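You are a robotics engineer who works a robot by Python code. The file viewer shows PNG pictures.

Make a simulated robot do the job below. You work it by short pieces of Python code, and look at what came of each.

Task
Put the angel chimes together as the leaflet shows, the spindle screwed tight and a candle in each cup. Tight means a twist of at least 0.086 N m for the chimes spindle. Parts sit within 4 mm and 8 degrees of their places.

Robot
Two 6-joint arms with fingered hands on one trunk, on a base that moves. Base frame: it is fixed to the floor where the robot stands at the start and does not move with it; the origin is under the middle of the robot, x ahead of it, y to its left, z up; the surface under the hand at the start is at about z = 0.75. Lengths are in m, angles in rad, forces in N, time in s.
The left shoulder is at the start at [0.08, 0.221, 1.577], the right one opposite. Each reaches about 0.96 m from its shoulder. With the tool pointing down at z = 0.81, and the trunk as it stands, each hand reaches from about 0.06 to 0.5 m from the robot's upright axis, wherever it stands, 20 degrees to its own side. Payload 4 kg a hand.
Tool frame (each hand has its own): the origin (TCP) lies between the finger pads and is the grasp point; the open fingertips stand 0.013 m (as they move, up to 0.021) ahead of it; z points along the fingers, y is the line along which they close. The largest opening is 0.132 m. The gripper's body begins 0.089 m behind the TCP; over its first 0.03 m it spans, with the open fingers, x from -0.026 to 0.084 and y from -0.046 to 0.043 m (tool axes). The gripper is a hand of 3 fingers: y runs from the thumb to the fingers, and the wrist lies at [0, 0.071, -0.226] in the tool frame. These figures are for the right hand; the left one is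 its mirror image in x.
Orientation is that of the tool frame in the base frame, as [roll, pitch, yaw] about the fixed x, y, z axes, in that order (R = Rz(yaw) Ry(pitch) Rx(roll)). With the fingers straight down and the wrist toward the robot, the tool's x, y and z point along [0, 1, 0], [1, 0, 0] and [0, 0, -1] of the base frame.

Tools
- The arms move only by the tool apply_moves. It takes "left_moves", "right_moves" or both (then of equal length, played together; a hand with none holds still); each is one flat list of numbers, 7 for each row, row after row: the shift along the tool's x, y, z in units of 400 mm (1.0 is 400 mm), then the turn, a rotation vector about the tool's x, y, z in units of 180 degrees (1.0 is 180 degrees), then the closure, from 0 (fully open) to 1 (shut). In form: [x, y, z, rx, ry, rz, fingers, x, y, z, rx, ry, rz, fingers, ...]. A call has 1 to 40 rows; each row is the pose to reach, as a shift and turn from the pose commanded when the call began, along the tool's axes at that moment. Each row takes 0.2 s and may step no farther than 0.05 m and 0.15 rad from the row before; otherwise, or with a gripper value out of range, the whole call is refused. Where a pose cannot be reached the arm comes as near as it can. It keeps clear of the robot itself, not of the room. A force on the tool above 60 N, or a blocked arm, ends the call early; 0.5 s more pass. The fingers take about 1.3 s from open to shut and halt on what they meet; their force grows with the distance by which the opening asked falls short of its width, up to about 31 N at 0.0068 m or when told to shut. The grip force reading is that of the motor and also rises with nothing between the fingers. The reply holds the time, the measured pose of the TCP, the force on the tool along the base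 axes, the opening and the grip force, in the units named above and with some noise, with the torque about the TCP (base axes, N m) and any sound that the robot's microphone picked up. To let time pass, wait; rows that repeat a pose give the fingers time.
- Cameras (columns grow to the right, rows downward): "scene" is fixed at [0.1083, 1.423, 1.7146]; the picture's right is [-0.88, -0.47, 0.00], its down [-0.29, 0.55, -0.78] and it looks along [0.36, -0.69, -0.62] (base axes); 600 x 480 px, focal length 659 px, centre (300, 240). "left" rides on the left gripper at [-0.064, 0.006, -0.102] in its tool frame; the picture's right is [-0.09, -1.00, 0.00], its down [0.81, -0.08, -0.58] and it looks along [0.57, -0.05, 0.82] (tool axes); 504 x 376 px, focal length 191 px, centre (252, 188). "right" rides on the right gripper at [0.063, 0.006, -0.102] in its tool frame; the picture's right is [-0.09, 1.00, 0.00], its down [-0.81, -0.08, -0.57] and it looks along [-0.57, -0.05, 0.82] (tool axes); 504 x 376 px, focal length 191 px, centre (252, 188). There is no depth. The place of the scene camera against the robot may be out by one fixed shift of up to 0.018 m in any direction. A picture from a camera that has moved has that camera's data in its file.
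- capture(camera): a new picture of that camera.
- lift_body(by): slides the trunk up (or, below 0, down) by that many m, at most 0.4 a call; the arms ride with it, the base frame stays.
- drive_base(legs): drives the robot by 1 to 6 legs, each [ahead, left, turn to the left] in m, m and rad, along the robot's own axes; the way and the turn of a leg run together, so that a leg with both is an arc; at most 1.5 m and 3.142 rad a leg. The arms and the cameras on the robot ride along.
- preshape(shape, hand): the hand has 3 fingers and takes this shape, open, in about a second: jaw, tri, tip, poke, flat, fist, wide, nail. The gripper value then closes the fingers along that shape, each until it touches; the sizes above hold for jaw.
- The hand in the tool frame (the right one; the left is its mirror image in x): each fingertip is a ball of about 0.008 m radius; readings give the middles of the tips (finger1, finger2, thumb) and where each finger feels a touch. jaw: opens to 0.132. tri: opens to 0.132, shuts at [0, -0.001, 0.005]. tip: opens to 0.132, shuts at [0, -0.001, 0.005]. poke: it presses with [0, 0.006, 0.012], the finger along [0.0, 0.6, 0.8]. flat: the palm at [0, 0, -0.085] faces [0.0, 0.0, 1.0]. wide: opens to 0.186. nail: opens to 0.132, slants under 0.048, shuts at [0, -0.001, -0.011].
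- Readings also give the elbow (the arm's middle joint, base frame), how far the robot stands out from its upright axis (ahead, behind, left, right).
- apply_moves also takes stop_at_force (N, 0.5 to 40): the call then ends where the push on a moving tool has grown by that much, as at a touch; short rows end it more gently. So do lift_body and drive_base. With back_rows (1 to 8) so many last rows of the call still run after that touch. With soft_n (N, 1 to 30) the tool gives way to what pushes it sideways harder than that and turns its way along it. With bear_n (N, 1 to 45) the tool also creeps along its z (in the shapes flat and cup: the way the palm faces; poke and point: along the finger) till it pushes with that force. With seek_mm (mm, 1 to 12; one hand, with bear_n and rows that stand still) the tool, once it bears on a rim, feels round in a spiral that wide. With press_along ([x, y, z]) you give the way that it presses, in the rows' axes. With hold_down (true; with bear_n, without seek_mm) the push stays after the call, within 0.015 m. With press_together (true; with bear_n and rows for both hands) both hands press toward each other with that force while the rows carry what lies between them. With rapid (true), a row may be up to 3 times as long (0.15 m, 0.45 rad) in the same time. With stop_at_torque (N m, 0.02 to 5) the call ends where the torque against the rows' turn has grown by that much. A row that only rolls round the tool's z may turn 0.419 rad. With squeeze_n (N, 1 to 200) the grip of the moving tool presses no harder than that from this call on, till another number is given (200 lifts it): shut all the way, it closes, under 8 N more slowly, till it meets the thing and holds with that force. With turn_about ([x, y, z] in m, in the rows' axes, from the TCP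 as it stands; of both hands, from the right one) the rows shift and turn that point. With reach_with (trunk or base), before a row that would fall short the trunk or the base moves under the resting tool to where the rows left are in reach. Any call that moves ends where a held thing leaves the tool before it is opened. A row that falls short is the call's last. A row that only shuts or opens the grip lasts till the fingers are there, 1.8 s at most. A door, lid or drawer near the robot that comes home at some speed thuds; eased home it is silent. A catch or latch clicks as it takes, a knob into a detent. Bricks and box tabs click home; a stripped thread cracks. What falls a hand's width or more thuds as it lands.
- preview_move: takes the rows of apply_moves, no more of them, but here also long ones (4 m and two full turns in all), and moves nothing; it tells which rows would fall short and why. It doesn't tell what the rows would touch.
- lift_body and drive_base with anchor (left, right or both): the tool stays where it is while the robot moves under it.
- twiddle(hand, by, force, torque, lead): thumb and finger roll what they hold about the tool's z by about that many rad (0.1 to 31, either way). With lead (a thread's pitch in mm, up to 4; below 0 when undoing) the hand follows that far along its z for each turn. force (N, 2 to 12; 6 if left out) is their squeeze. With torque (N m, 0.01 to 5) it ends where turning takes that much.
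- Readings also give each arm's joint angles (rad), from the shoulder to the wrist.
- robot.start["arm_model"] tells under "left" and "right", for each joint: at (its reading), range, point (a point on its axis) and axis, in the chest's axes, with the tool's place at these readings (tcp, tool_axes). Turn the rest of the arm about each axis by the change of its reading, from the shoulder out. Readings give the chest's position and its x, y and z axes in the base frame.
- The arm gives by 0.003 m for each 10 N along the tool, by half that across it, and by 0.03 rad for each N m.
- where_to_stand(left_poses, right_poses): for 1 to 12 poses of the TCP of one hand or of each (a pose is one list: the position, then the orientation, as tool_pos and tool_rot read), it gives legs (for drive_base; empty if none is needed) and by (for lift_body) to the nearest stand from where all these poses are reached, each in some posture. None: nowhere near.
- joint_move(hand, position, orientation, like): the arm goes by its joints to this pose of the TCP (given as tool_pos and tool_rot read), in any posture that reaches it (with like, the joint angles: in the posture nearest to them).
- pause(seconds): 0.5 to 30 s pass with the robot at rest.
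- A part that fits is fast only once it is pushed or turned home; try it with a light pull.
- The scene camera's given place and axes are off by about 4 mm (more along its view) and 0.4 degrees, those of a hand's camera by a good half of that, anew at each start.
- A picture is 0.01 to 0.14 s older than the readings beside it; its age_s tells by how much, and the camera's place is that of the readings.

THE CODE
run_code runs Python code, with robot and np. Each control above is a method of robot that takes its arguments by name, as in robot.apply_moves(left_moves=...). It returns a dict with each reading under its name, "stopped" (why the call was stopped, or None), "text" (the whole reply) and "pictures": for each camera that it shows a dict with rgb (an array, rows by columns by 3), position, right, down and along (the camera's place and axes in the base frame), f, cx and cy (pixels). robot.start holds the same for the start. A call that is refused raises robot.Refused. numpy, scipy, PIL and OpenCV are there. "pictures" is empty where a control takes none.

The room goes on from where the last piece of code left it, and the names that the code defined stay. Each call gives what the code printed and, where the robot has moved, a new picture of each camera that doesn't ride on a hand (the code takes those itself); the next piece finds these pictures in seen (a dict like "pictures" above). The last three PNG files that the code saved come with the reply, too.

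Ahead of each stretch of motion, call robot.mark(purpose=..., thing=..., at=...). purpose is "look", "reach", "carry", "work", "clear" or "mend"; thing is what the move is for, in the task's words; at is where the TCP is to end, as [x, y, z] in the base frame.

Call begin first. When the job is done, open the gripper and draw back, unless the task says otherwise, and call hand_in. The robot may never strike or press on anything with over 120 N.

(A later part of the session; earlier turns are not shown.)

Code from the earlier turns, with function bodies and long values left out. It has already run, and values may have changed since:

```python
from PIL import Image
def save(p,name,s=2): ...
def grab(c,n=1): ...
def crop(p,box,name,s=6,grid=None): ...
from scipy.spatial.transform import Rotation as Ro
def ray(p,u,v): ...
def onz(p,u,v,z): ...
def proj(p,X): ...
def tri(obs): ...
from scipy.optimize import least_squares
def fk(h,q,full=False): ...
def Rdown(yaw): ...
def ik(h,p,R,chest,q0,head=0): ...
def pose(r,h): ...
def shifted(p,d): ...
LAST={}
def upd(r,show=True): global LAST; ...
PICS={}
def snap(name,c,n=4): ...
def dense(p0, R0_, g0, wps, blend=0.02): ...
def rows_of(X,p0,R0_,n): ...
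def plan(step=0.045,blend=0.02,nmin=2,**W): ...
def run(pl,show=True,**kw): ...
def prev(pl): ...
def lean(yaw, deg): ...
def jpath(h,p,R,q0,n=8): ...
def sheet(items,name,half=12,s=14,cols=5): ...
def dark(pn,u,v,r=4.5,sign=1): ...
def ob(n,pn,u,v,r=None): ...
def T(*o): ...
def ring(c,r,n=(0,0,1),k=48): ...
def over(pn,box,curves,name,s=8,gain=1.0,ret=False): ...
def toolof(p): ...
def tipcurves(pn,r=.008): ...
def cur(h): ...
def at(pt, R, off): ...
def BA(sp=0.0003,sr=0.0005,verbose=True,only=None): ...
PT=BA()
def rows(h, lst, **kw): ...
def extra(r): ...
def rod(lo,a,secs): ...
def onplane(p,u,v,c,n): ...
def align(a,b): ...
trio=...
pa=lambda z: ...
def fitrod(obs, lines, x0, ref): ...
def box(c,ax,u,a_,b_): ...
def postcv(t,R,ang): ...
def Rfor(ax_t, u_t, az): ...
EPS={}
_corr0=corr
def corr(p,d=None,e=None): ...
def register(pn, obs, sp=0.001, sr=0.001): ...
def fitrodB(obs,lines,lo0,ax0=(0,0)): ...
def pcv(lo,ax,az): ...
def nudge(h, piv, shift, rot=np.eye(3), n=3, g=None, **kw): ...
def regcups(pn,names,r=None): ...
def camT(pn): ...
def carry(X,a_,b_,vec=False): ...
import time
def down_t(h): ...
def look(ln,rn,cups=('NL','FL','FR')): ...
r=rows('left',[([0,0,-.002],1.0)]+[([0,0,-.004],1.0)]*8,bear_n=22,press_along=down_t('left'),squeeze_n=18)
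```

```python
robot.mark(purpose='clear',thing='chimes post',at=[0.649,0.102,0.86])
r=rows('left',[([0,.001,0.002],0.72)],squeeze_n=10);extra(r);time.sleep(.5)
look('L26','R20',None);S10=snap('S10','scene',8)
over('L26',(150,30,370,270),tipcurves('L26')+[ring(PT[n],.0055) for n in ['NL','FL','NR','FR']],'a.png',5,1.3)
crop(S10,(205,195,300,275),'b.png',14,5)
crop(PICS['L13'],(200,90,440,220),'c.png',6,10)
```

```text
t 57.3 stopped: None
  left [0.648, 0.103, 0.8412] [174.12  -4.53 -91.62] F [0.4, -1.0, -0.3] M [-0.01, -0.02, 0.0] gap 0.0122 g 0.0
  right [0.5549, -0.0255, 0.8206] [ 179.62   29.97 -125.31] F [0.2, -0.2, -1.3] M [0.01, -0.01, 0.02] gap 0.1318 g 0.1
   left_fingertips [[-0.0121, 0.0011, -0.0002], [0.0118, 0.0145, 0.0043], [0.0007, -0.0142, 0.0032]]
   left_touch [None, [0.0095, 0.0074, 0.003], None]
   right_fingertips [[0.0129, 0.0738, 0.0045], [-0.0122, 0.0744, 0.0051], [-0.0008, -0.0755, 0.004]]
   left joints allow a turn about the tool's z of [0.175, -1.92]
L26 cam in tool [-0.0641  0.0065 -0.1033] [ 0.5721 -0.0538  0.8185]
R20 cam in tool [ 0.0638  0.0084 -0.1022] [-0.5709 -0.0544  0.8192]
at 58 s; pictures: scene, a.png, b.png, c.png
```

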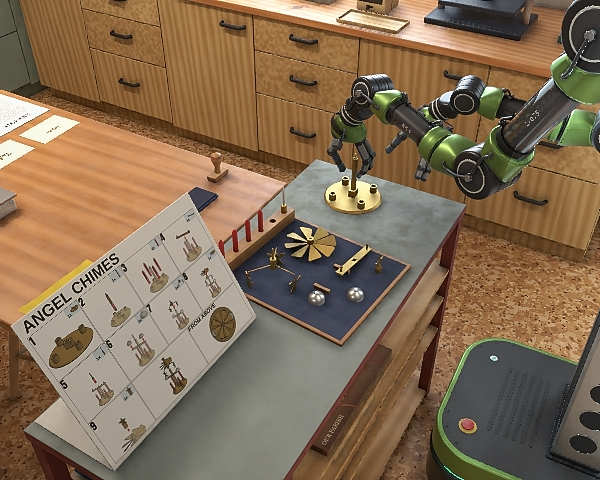

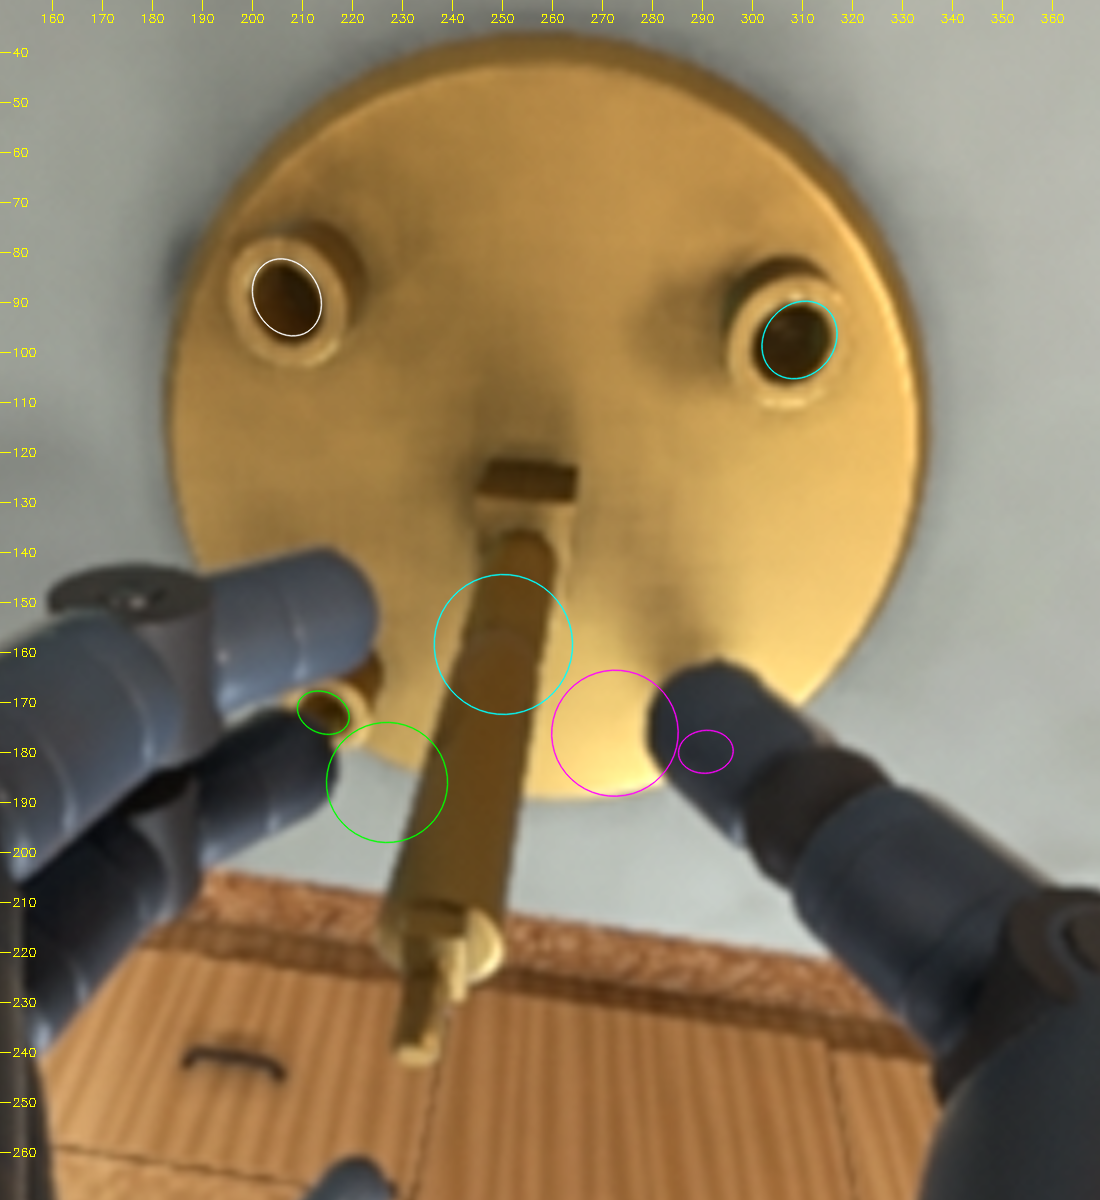

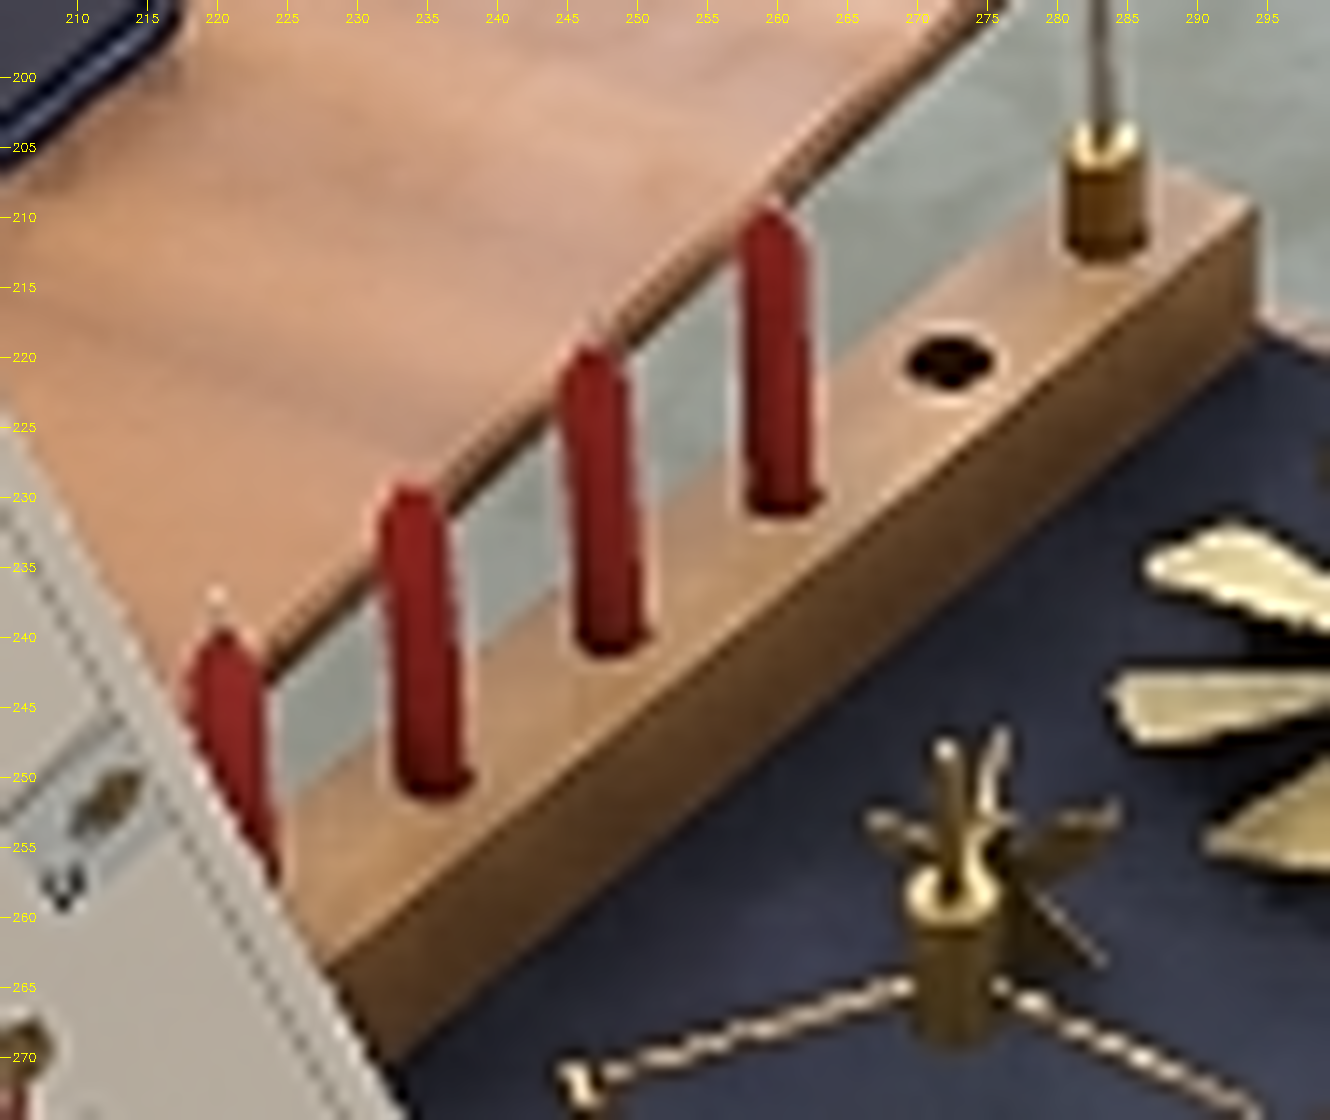

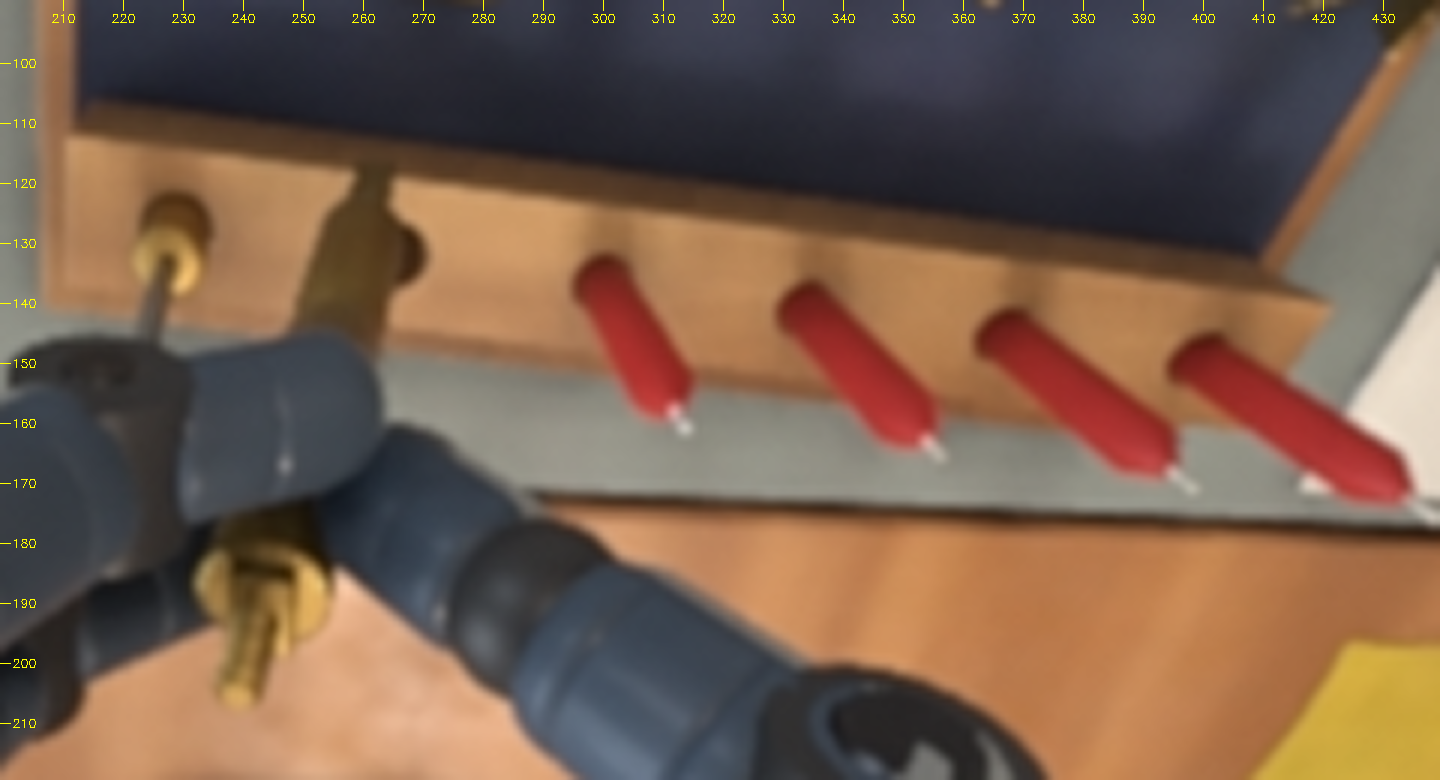

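```python
CAN={}
for n,a_,b_,h_ in [('c3',(311.3,157.7),(259.6,209.7),(300,136.7)),('c2',(353.7,162.3),(246.9,219.5),(334,141.3)),('c1',(394.8,167.8),(234,229.4),(367.3,145.8)),('c0',(434.3,172.5),(220.4,239.7),(400,150))]:
    X,e=T(('L13',*a_),('S10',*b_));hh=onz(corr('L13'),*h_,.7895);CAN[n]=(X,hh);print(n,X,e,'hole',hh)
print(T(('L13',313.6,161.2),('L12',329,177.2),('L10',288,121.3)),T(('L13',311.3,157.7),('L12',325,171.5),('L10',285.3,115.5)))
c=corr('L12');d_=np.linalg.norm(onz(c,316.5,155,.82)-c['position']);
crop(PICS['L12'],(290,125,340,185),'a.png',16,5)
EPS['R20']=EPS['R8']
crop(PICS['R20'],(235,260,285,310),'b.png',16,5)
print(T(('L26',233,240),('S10',355.2,151)))
```

```text
c3 [0.7591 0.371  0.8481] [[-0.1, -0.7], [-0.3, -0.2]] hole [0.7594 0.3714 0.7895]
c2 [0.7647 0.417  0.848 ] [[-0.0, -0.4], [-0.2, -0.1]] hole [0.7654 0.4169 0.7895]
c1 [0.7704 0.4625 0.8489] [[-0.0, -0.6], [-0.3, -0.2]] hole [0.7715 0.4627 0.7895]
c0 [0.7761 0.5079 0.8493] [[-0.0, -0.4], [-0.2, -0.2]] hole [0.7774 0.5089 0.7895]
(array([0.7588, 0.3708, 0.8561]), [[-0.5, -0.8], [0.4, 1.5], [0.2, -0.8]]) (array([0.7591, 0.3708, 0.8479]), [[-0.4, -0.8], [0.4, 1.0], [0.4, -0.0]])
(array([0.6445, 0.0962, 0.8878]), [[-1.4, 6.7], [-0.4, 1.1]])
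at 58 s; pictures: a.png, b.png
```

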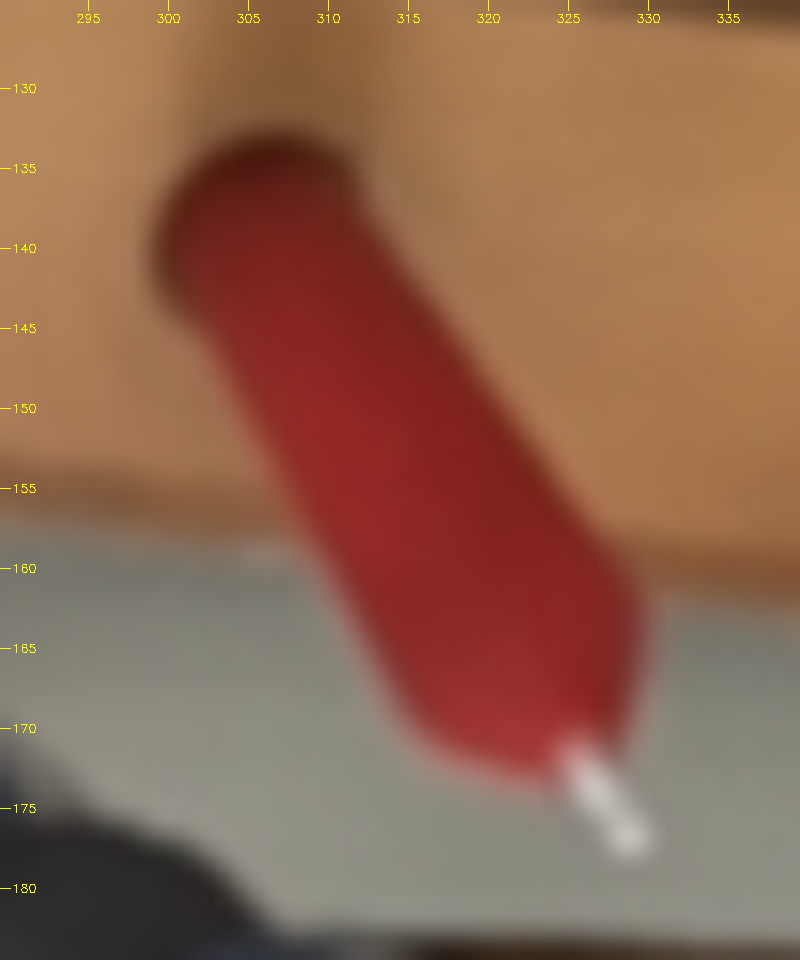

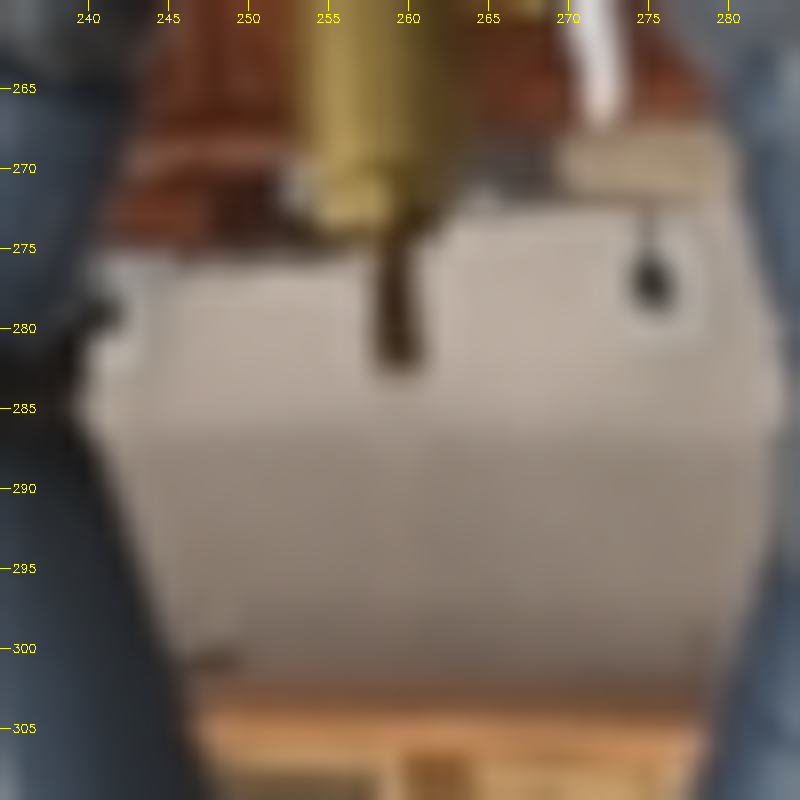

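```python
PIN1=np.array([-.0062,0.0008,0.0])
_snap=snap
def snap(name,c,n=4):
    p=grab(c,n);p['cam']=c;PICS[name]=p
    if c!='scene': p['tool']=pose(LAST,c); p['tips']=np.array(LAST[c+'_fingertips'])
    return p
def cur(h):
    p=robot.capture(camera=h)['pictures'][h];p['cam']=h;t,R=toolof(p);t2,R2=pose(LAST,h)
    if np.linalg.norm(t-t2)<.004: t=(t+t2)/2;R=Ro.from_matrix([R,R2,R2]).mean().as_matrix()
    return t,R
def candle_axis(n,z):
    X,h=CAN[n];return X+(h-X)*(X[2]-z)/(X[2]-h[2])*0.5*np.array([1,1,0])+[0,0,z-X[2]]
def candcv(lo,ax,Lc=.0905): return [ring(lo,.0053,ax),ring(lo+ax*(Lc-.008),.0053,ax),np.array([lo,lo+ax*(Lc+.008)]),ring(lo+ax*Lc,.001,ax)]
def to_candle(n,pre,yaw=-55):
    g=at(candle_axis(n,.835),yaw,PIN1)
    robot.mark(purpose='reach',thing='candle',at=g.tolist())
    pl=plan(left=pre+[(g+[-.004,-.006,.055],yaw,.8),(g,yaw,.8)],step=0.04,blend=0.02);r=prev(pl)
    if 'every row' in r['text']:
        run(pl);time.sleep(.6);return g
p0,R0_=cur('left')
g=to_candle('c3',[(p0+[0,0,.075],R0_,.72)])
L27=snap('L27','left');print(cur('left')[0]-g)
X=CAN['c3'][0]
over('L27',(190,100,320,230),tipcurves('L27')+[ring(CAN['c3'][1],.0065),ring(X-[0,0,.008],.0053),X,X+[0,0,.008]],'a.png',8,1.3)
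```

```text
[15] every row is in reach
left fingertips at the last pose, as now bent (base frame): [[0.737, 0.363, 0.831], [0.748, 0.342, 0.831], [0.786, 0.383, 0.832]]
t 61.3 stopped: None
  left [0.7628, 0.3675, 0.8368] [179.91  -0.11 -55.06] F [-1.3, -0.1, -0.7] M [-0.02, -0.01, 0.0] gap 0.0271 g 0.0
  right [0.5545, -0.0251, 0.8208] [ 179.62   29.97 -125.31] F [0.4, 0.5, -0.1] M [0.0, -0.01, 0.02] gap 0.1318 g 0.0
[-0.0004  0.0009  0.0021]
at 61 s; pictures: scene, a.png
```

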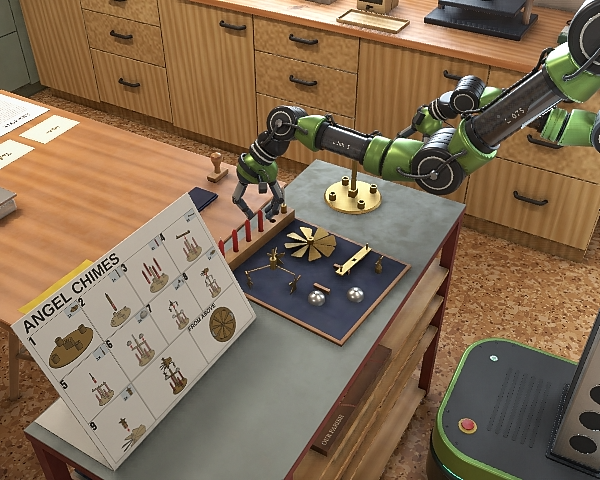

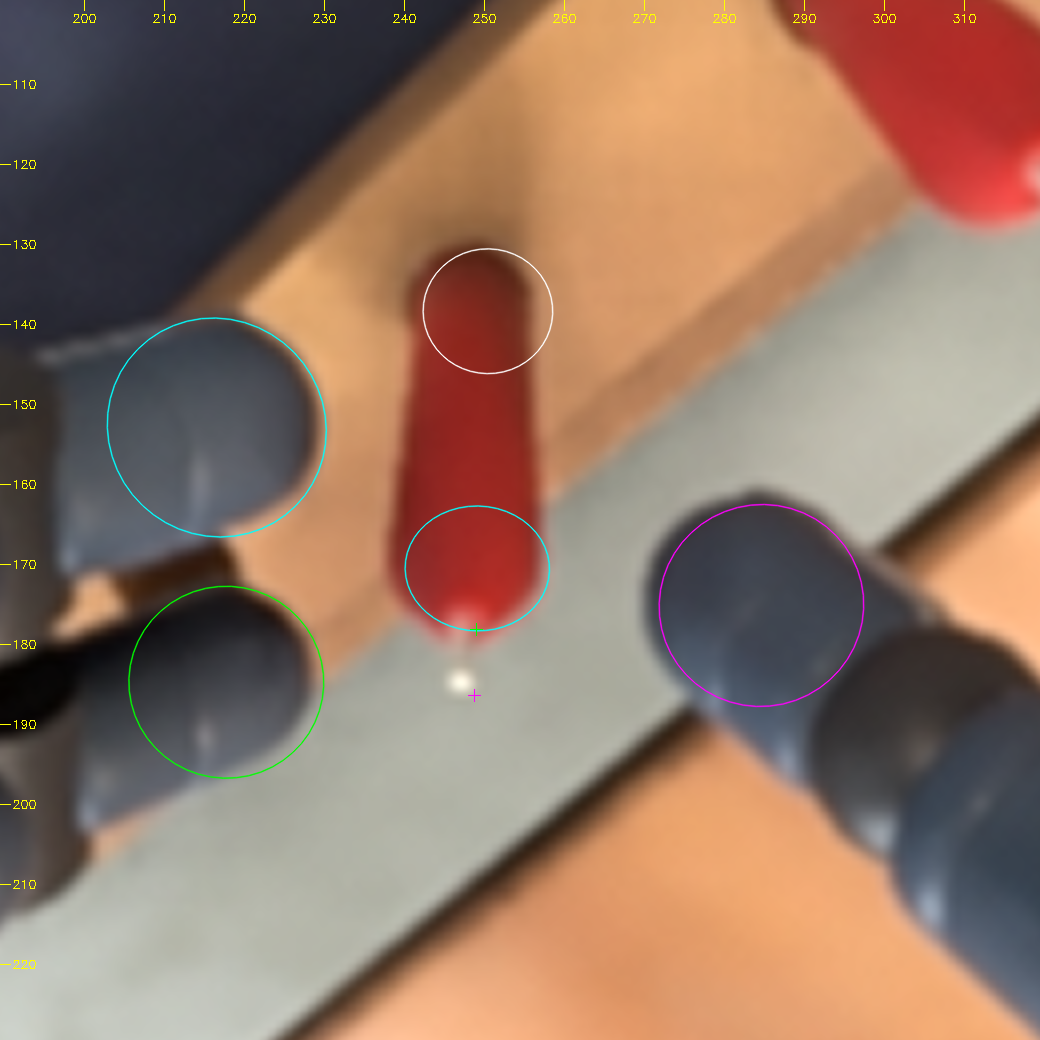

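```python
def candle_in_tool(pn,wick,hole):
    t,R=toolof(pn);c=corr(pn)
    a_=R.T@(onz(c,*wick,.8555)-t);b_=R.T@(onz(c,*hole,.7895)-t)
    m=a_+(b_-a_)*(0.005-a_[2])/(b_[2]-a_[2]);print('wick',a_,'hole',b_,'at tips',m);return m,R
m,R=candle_in_tool('L27',(247,184.6),(248.3,137))
d=R@np.r_[(m-PIN1)[:2],0]+[0,0,-.002];print(d)
r=rows('left',[(d,0.84),(d,0.86),(d,1.0)],squeeze_n=9);time.sleep(.5);extra(r)
L28=snap('L28','left')
over('L28',(190,100,320,230),tipcurves('L28'),'a.png',8,1.3)
```

```text
wick [-0.0061  0.0021 -0.0182] hole [-0.0067  0.0024  0.0478] at tips [-0.0063  0.0022  0.005 ]
[-0.0012 -0.0007 -0.002 ]
t 63.4 stopped: None
  left [0.7633, 0.3673, 0.8347] [-179.97   -0.11  -55.06] F [-0.2, 0.2, 0.4] M [0.02, -0.06, 0.01] gap 0.0043 g 5.5
  right [0.5544, -0.0252, 0.8207] [ 179.62   29.97 -125.31] F [-1.1, 0.5, 0.2] M [-0.02, 0.03, -0.01] gap 0.1318 g 0.1
   left_mean force [-0.06, 0.12, 0.01]
   left_fingertips [[-0.0116, 0.0137, 0.0046], [0.0118, 0.0069, 0.0051], [-0.0001, -0.0119, 0.0044]]
   left_touch [[-0.0076, 0.007, 0.005], None, [-0.0037, -0.0051, 0.0039]]
   right_mean force [-0.11, -0.25, 0.16]
   right_fingertips [[0.0129, 0.0738, 0.0045], [-0.0122, 0.0744, 0.0051], [-0.0008, -0.0755, 0.004]]
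   left joints allow a turn about the tool's z of [0.349, -1.222]
at 63 s; pictures: scene, a.png
```

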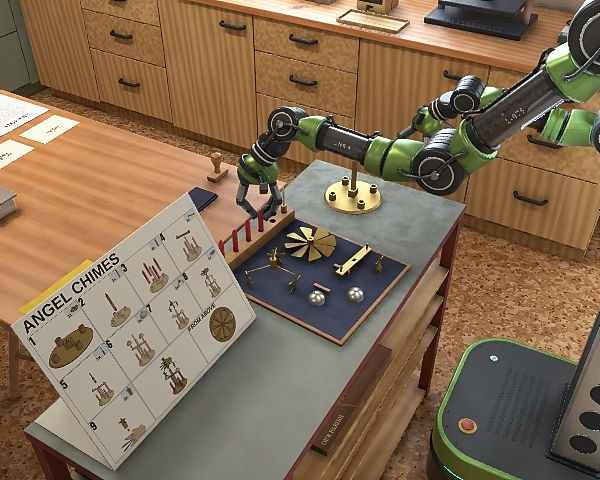

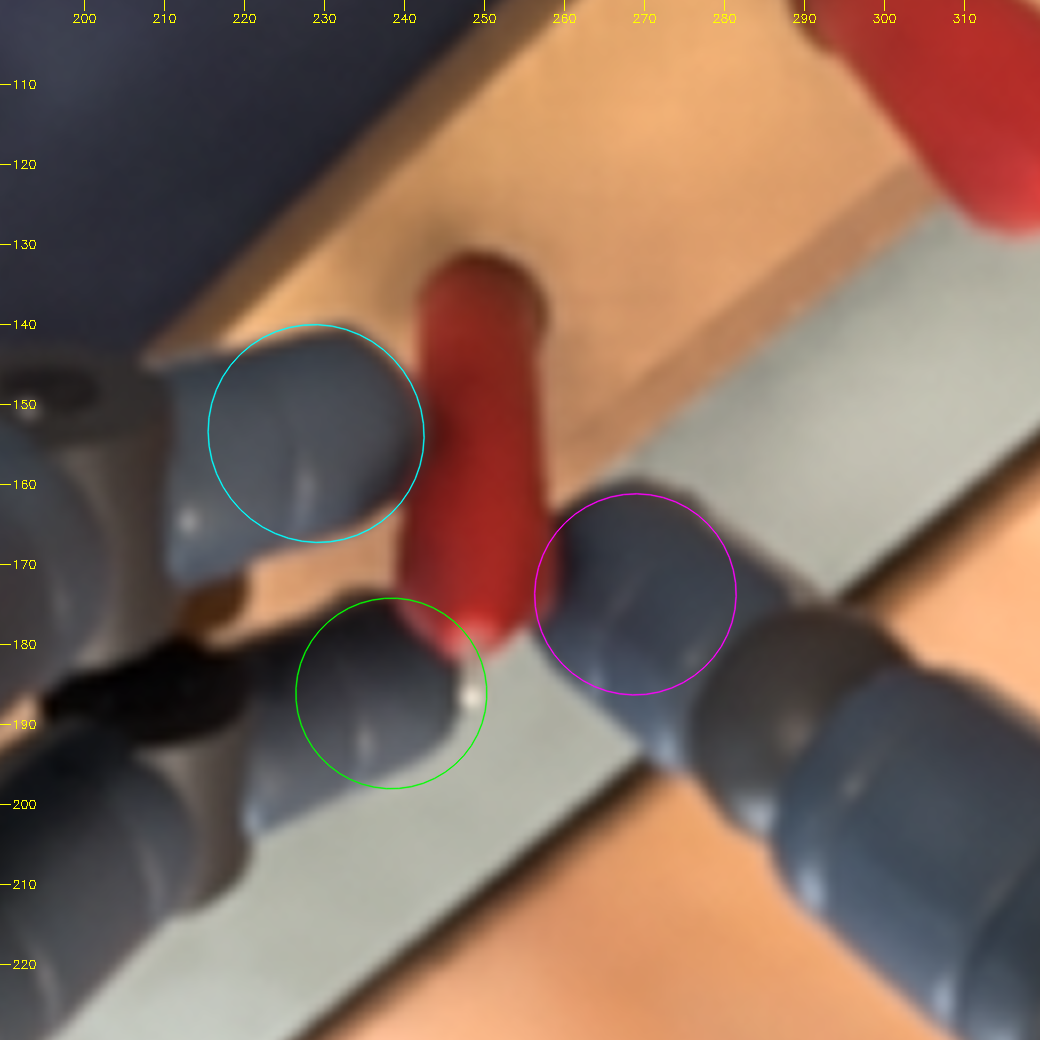

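```python
def carry_candle(cup,yaw,via,zlo=.7575,hover=.010):
    p0,R0_=cur('left');LOc=np.array([PIN1[0]+.0004,PIN1[1]+.0005,p0[2]-zlo])
    g=at(PT[cup]+[0,0,hover],yaw,LOc)
    robot.mark(purpose='carry',thing='candle',at=(g-[0,0,hover+.018]).tolist())
    w=[(p0+[0,0,.06],R0_)]+via+[(g+[0,0,.045],yaw),(g,yaw)]
    pl=plan(left=w,step=0.035,blend=0.014);r=prev(pl)
    if 'every row' in r['text']:
        r=run(pl);time.sleep(.7);extra(r)
    return LOc
LOc=carry_candle('FR',-55,[((.718,.32,.907),-55),((.712,.15,.907),-55)])
look('L29','R21',None);S11=snap('S11','scene',4)
t,R=toolof('L29');cv=candcv(t+R@LOc,-R[:,2])+[ring(PT[n],.0057) for n in ['FR','FL','NR','NL']]
over('L29',(140,20,370,220),cv,'a.png',6,1.3)
trio('L29',None,'R21',PT['FR']+[0,0,.045],cv,'b.png',hl=(25,45),hr=(22,45))
```

```text
[18] every row is in reach
left fingertips at the last pose, as now bent (base frame): [[0.672, 0.055, 0.858], [0.69, 0.039, 0.858], [0.699, 0.059, 0.859]]
t 67.6 stopped: None
  left [0.6899, 0.0523, 0.8626] [180.02   0.29 -54.95] F [0.2, 0.6, -0.7] M [-0.01, -0.02, 0.01] gap 0.0027 g 8.8
  right [0.5544, -0.0259, 0.8207] [ 179.62   29.97 -125.25] F [0.5, -0.2, -0.2] M [0.02, 0.02, -0.04] gap 0.1318 g 0.1
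   left_fingertips [[-0.0123, 0.0124, 0.0053], [0.0116, 0.002, 0.0021], [-0.0004, -0.0091, 0.0043]]
   left_touch [[-0.0077, 0.0085, 0.0049], None, [-0.0034, -0.0039, 0.0038]]
   right_fingertips [[0.0129, 0.0738, 0.0045], [-0.0122, 0.0744, 0.0051], [-0.0008, -0.0755, 0.004]]
   left joints allow a turn about the tool's z of [0.873, -0.873]
at 68 s; pictures: scene, a.png, b.png
```

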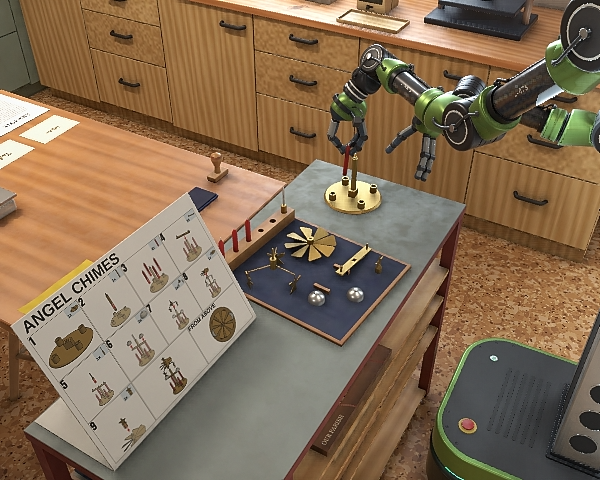

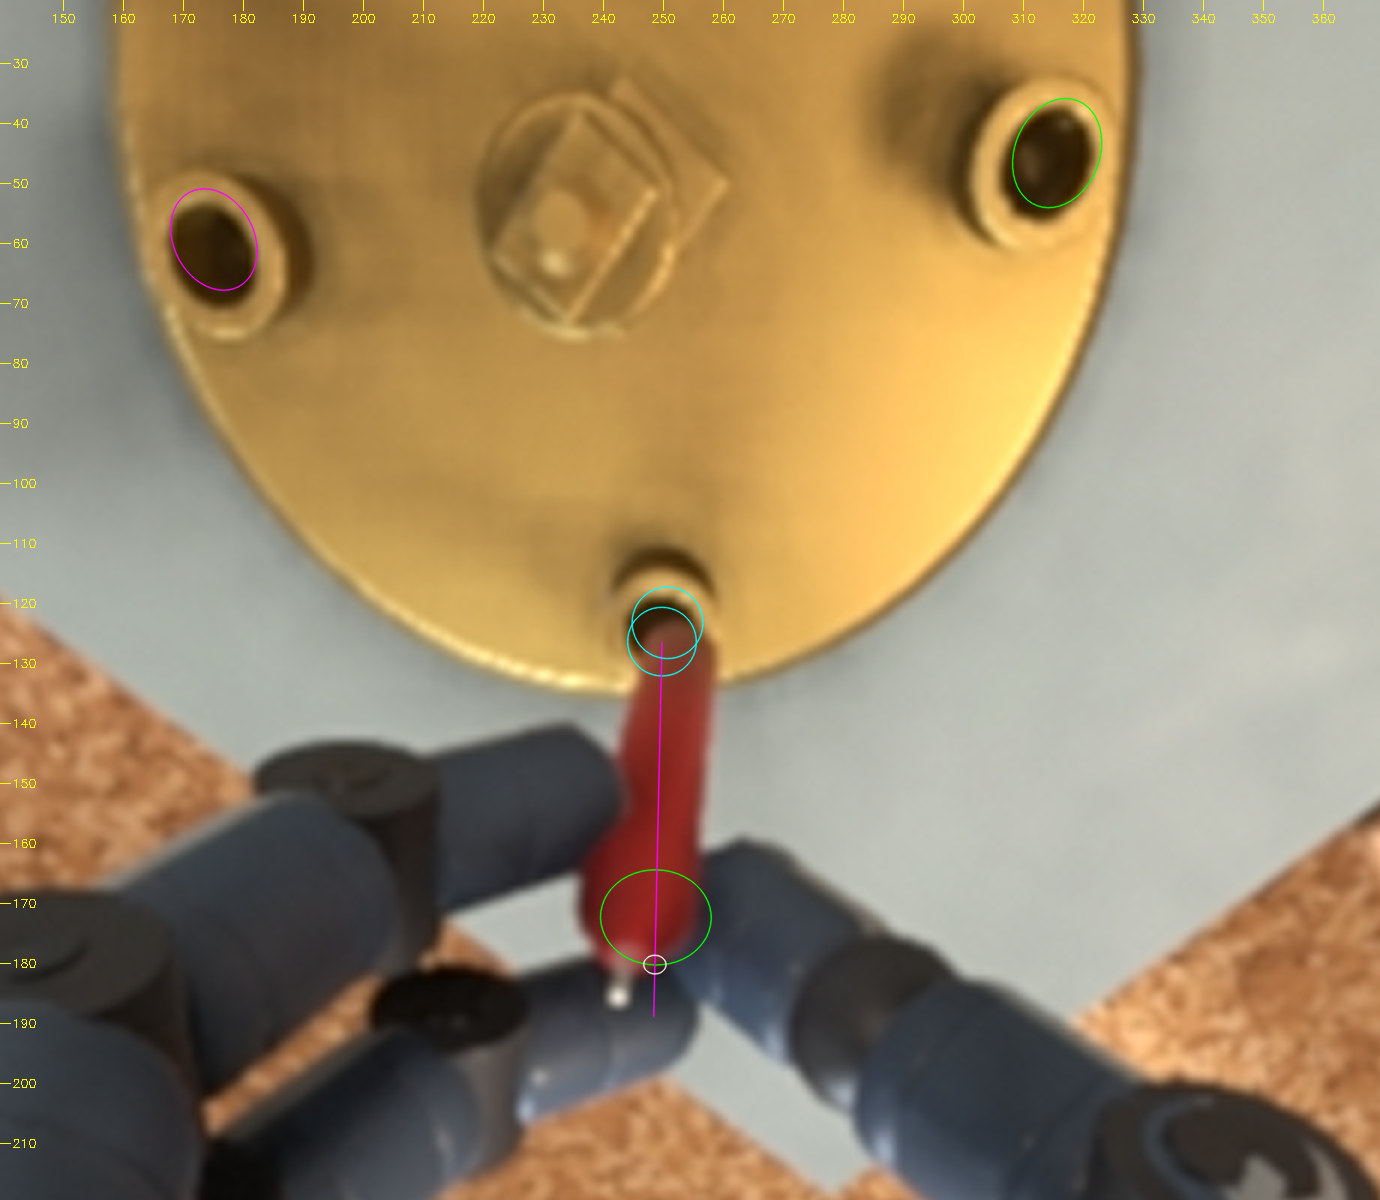

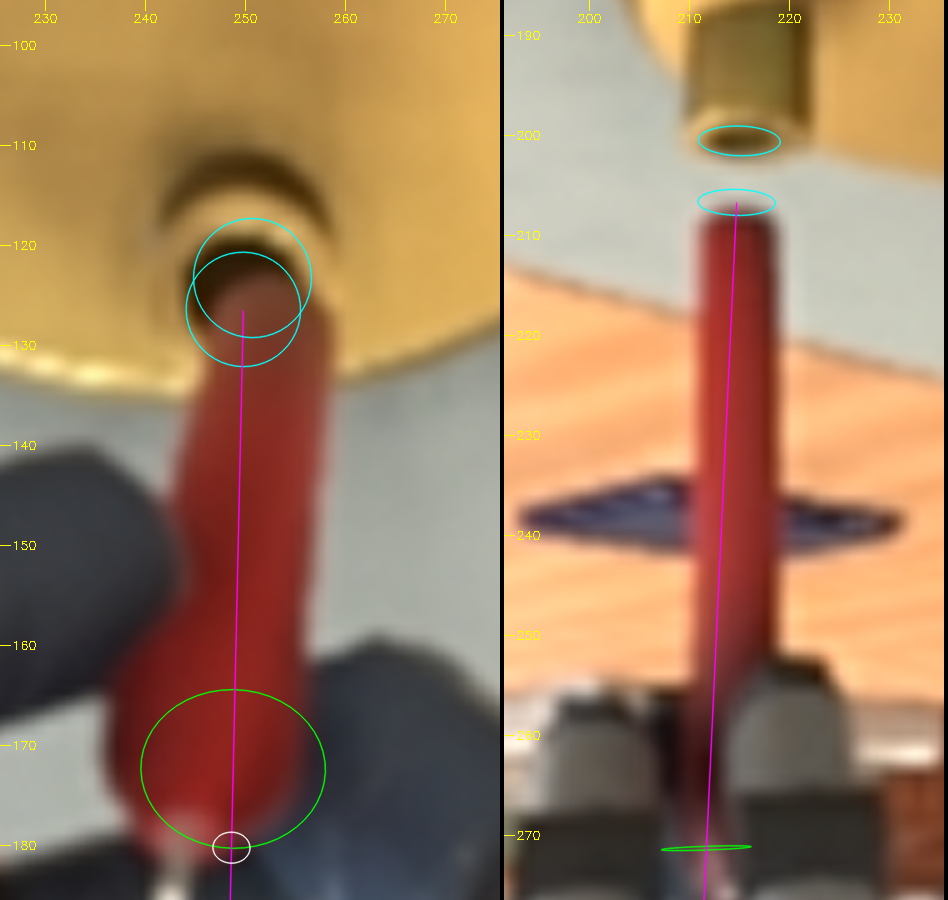

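```python
from scipy.ndimage import map_coordinates,gaussian_filter
def edge_search(F,uv,nrm,rng=3.0,minq=0):
    s=np.arange(-rng-1,rng+1.01,.25);P_=uv[:,None,:]+nrm[:,None,:]*s[None,:,None]
    val=map_coordinates(F,[P_[...,1],P_[...,0]],order=3,mode='nearest');g=(val[:,4:]-val[:,:-4]);ss=s[2:-2]
    k=g.argmax(1);q=g.max(1);ok=(k>0)&(k<g.shape[1]-1)&(q>minq);k=np.clip(k,1,g.shape[1]-2);i=np.arange(len(k))
    a_,b_,c_=g[i,k-1],g[i,k],g[i,k+1];off=ss[k]+.25*.5*(a_-c_)/np.minimum(a_-2*b_+c_,-1e-6)
    return uv+nrm*off[:,None],ok   # where F rises most along nrm
def lum(pn): return PICS[pn]['rgb'][...,:2].mean(2)
def ringn(c,cen,r,n=(0,0,1),k=32):
    X=ring(cen,r,n,k)[:-1];uv=proj(c,X);tg=np.roll(uv,-1,0)-np.roll(uv,1,0);nr=np.c_[tg[:,1],-tg[:,0]];nr/=np.linalg.norm(nr,axis=1)[:,None]
    nr*=np.sign(((uv-uv.mean(0))*nr).sum(1))[:,None];return X,uv,nr
def regrings(pn,names,rc=.0055,sp=.0015,sr=.001):
    F=lum(pn);e=np.zeros(6)
    for it_,rng in enumerate((4,2,1.5)):
        c=_corr0(pn,None,e);D=[]
        for n in names:
            X,uv,nr=ringn(c,PT[n],rc);m,ok=edge_search(F,uv,nr,rng,18);D.append((X[ok],m[ok],nr[ok],np.tile(PT[n],(ok.sum(),1))))
        X,m,nr,C=[np.concatenate(z) for z in zip(*D)]
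        f=lambda x:np.r_[((proj(_corr0(pn,None,x[:6]),C+(X-C)*(1+x[6]))-m)*nr).sum(1)/.6,x[:3]/sp,x[3:6]/sr,x[6]/.05]
        s=least_squares(f,np.r_[e,0],x_scale=[1e-3]*6+[.01],loss='cauchy');e=s.x[:6]
    EPS[pn]=e;print(pn,'reg',(e*1000).round(1),'r',rc*(1+s.x[6]),'n',len(X),'med',np.median(abs(s.fun[:-7]))*.6)
def regR(pn,X,ref='R8',half=(13,8),dz=-.010):
    # take the pose of the registered picture ref and shift the picture centre by the image shift found round X
    u,v=proj(corr(ref),X+[0,0,dz]).round().astype(int)
    A_=lum(ref)[v-half[1]:v+half[1],u-half[0]:u+half[0]];B_=gaussian_filter(lum(pn),.5);A_=gaussian_filter(lum(ref),.5)[v-half[1]:v+half[1],u-half[0]:u+half[0]]
    yy,xx=np.mgrid[v-half[1]:v+half[1],u-half[0]:u+half[0]]
    s=least_squares(lambda x:(map_coordinates(B_,[yy+x[1],xx+x[0]],order=3)*x[2]+x[3]-A_).ravel(),[0.01,0.01,1,0],loss='soft_l1',f_scale=5)
    p=PICS[pn]
    for k in ['position','right','down','along']: p[k]=PICS[ref][k]
    p['cx']=PICS[ref]['cx']+s.x[0];p['cy']=PICS[ref]['cy']+s.x[1];EPS[pn]=EPS[ref];print(pn,'shift',s.x[:2].round(2))
def red(pn): a_=PICS[pn]['rgb'];return -(a_[...,0]-1.35*a_[...,1])
def silh(c,lo,ax,r,ss):
    w=np.cross(ax,lo-c['position']);w/=np.linalg.norm(w);X=[];N=[]
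    for sg in (1,-1):
        for s_ in ss: X.append(lo+ax*s_+w*sg*r);N.append(w*sg)
    f_=np.cross(w,ax);f_*=np.sign(f_@(c['position']-lo))
    for a_ in np.radians(np.arange(-70,71,14)):
        n_=f_*np.cos(a_)+w*np.sin(a_);X.append(lo+n_*r);N.append(n_*0)
    X=np.array(X);uv=proj(c,X);k=2*len(ss);nr=np.zeros_like(uv)
    d=proj(c,lo+ax*.02)-proj(c,lo);d/=np.linalg.norm(d);pn_=np.array([-d[1],d[0]])
    nr[:k]=pn_*np.sign((proj(c,X[:k]+np.array(N[:k])*.001)-uv[:k])@pn_)[:,None]
    tg=np.gradient(uv[k:],axis=0);n2=np.c_[tg[:,1],-tg[:,0]];n2/=np.linalg.norm(n2,axis=1)[:,None];nr[k:]=n2*np.sign(-(n2@d))[:,None]
    return uv,nr
def wick(pn,u,v):
    g=PICS[pn]['rgb'].min(2);y0,x0=int(v)-12,int(u)-12;w=gaussian_filter(g,.8)[y0:y0+25,x0:x0+25];iy,ix=np.unravel_index(w.argmax(),w.shape)
    return dark(pn,x0+ix,y0+iy,3,-1)
LW=.0965
def fitcandle(ln,rn,lo,ax,wk=None,sR=None):
    x=np.r_[lo,ax[:2]/ax[2],.0055];SS={ln:np.linspace(.002,.03,10),rn:np.linspace(.003,.06,20) if sR is None else sR}
    if wk is None: wk=wick(ln,245,186)
    un=lambda x:(x[:3],np.r_[x[3:5],1]/np.linalg.norm(np.r_[x[3:5],1]))
    for rng in (5,3,1.5,1.5):
        D={}
        for pn in SS:
            uv,nr=silh(corr(pn),*un(x),x[5],SS[pn]);m,ok=edge_search(red(pn),uv,nr,rng,6);D[pn]=(m,nr,ok)
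        def f(x):
            l_,a_=un(x)
            return np.r_[np.concatenate([((silh(corr(pn),l_,a_,x[5],SS[pn])[0]-D[pn][0])*D[pn][1]).sum(1)[D[pn][2]] for pn in SS]),2*(proj(corr(ln),l_+a_*LW)-wk)*[1,.3]]
        s=least_squares(f,x,x_scale=[1e-3]*3+[1e-2]*2+[1e-3],loss='soft_l1',f_scale=.3);x=s.x
    print('candle r',x[5].round(5),'n',len(s.fun),'med',np.median(abs(s.fun)).round(2),'wick',wk,s.fun[-2:].round(1));return un(x)
def showc(ln,rn,lo,ax,cup,name='b.png'):
    trio(ln,None,rn,PT[cup]+[0,0,.035],[ring(lo,.0056,ax),ring(PT[cup],.0056),np.array([lo,lo+ax*LW]),ring(lo+ax*.08,.0056,ax)],name,hl=(25,45),hr=(22,45))
regrings('L29',['FR','FL','NR']);regR('R21',PT['FR'])
lo,ax=fitcandle('L29','R21',t+R@LOc+[0,0,.002],np.array([-.04,0,1.]));print(lo-PT['FR'],ax);showc('L29','R21',lo,ax,'FR')
```

```text
L29 reg [ 0.3 -0.9 -1.3  0.2 -0.3  6. ] r 0.005912368497211455 n 85 med 0.13659358588564754
R21 shift [ 0.16 -0.01]
candle r 0.00559 n 76 med 0.24 wick (np.float64(254.86), np.float64(200.21)) [-0.2 -6.7]
[0.0012 0.0008 0.0127] [-0.001   0.0205  0.9998]
at 68 s; pictures: b.png
```

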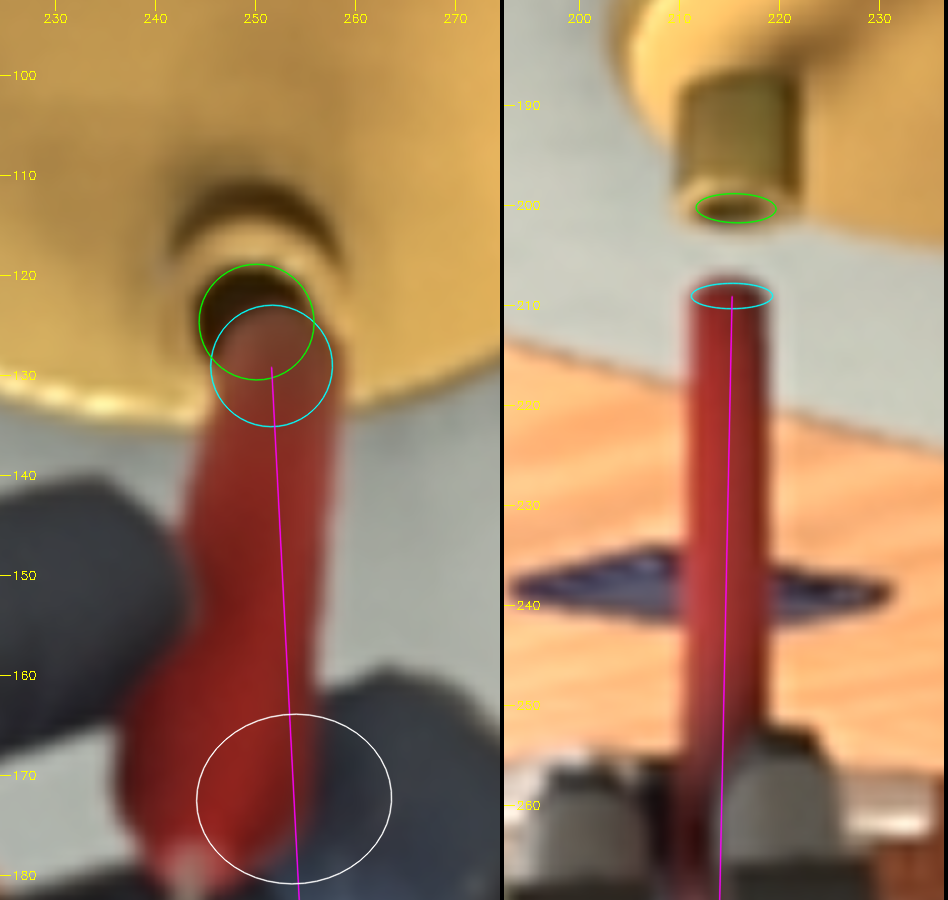

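```python
def wick(pn,u,v):
    g=PICS[pn]['rgb'].min(2);y0,x0=int(v)-11,int(u)-11;w=(gaussian_filter(g,1.0)-gaussian_filter(g,2.2))
    from scipy.ndimage import grey_opening
    w=gaussian_filter(g-grey_opening(g,size=(7,7)),.8)[y0:y0+23,x0:x0+23];iy,ix=np.unravel_index(w.argmax(),w.shape)
    return tuple(float(a) for a in dark(pn,x0+ix,y0+iy,2.5,-1))
lo,ax=fitcandle('L29','R21',t+R@LOc+[0,0,.002],np.array([-.04,0,1.]));print(lo-PT['FR'],ax);showc('L29','R21',lo,ax,'FR')
```

```text
candle r 0.00556 n 77 med 0.14 wick (242.63, 185.59) [-0.  1.]
[0.0023 0.0012 0.0125] [-0.0667 -0.0177  0.9976]
at 68 s; pictures: b.png
```

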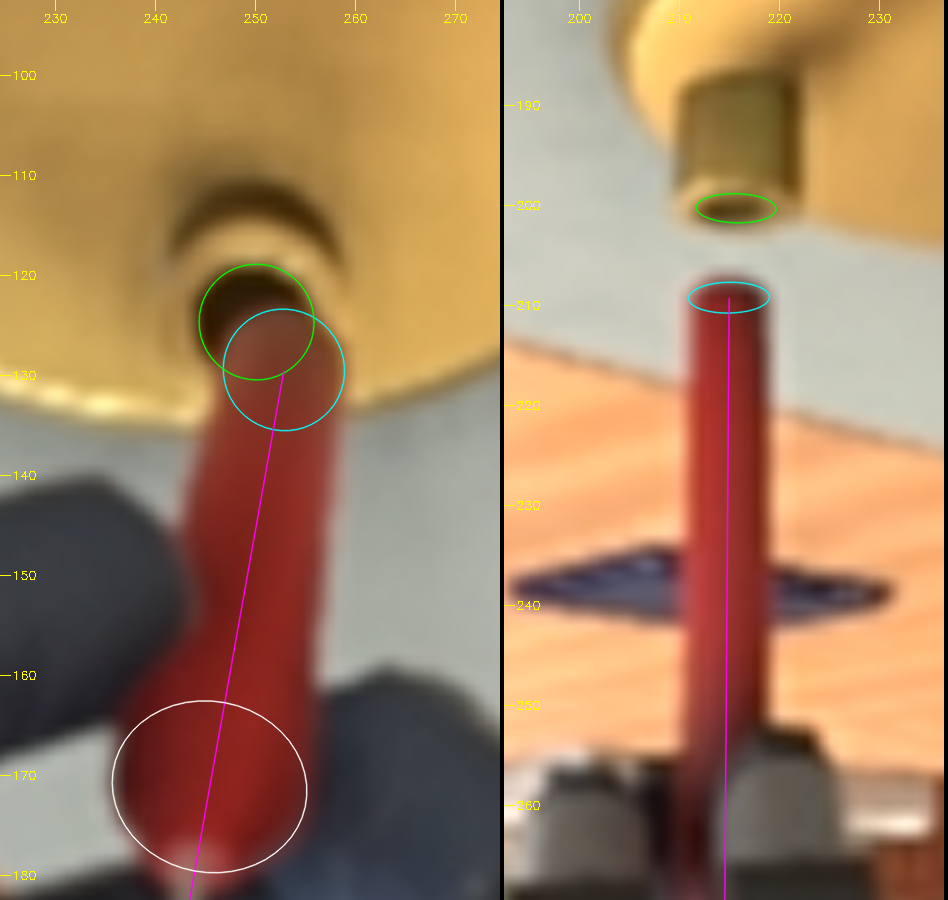

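```python
NP=[30]
def relook(cup,lo,ax,others,prevL=None,show=True):
    NP[0]+=1;ln,rn='L%d'%NP[0],'R%d'%NP[0];look(ln,rn,None)
    regrings(ln,[cup]+others);regR(rn,PT[cup])
    if prevL: lo,ax=carry(lo,prevL,ln),carry(ax,prevL,ln,True);print('carried',lo-PT[cup],ax)
    lo,ax=fitcandle(ln,rn,lo,ax);print('off',lo-PT[cup],ax)
    if show: showc(ln,rn,lo,ax,cup)
    return lo,ax,ln
r=nudge('left',lo,PT['FR']+[0,0,.004]-lo,align(ax,[0,0,1]),n=4);time.sleep(.8)
lo,ax,ln=relook('FR',lo,ax,['FL','NR'],'L29')
```

```text
t 69.1 stopped: None
  left [0.6912, 0.0526, 0.8526] [176.18   1.49 -55.12] F [-0.8, 1.3, -0.1] M [0.02, 0.01, -0.01] gap 0.0025 g 8.6
  right [0.5544, -0.0259, 0.8207] [ 179.62   29.97 -125.25] F [0.1, -0.1, -0.2] M [-0.01, 0.04, -0.03] gap 0.1318 g 0.1
L31 reg [ 0.2 -0.6 -1.5  0.1 -0.2  8.1] r 0.005912366543684808 n 82 med 0.11343793379086789
R31 shift [ 0.15 -0.03]
carried [ 0.0001 -0.0001  0.0041] [0.001 0.002 1.   ]
candle r 0.00554 n 82 med 0.16 wick (242.73, 184.62) [0.  0.3]
off [-0.0002  0.0002  0.0012] [ 0.006  -0.008   0.9999]
at 69 s; pictures: scene, b.png
```

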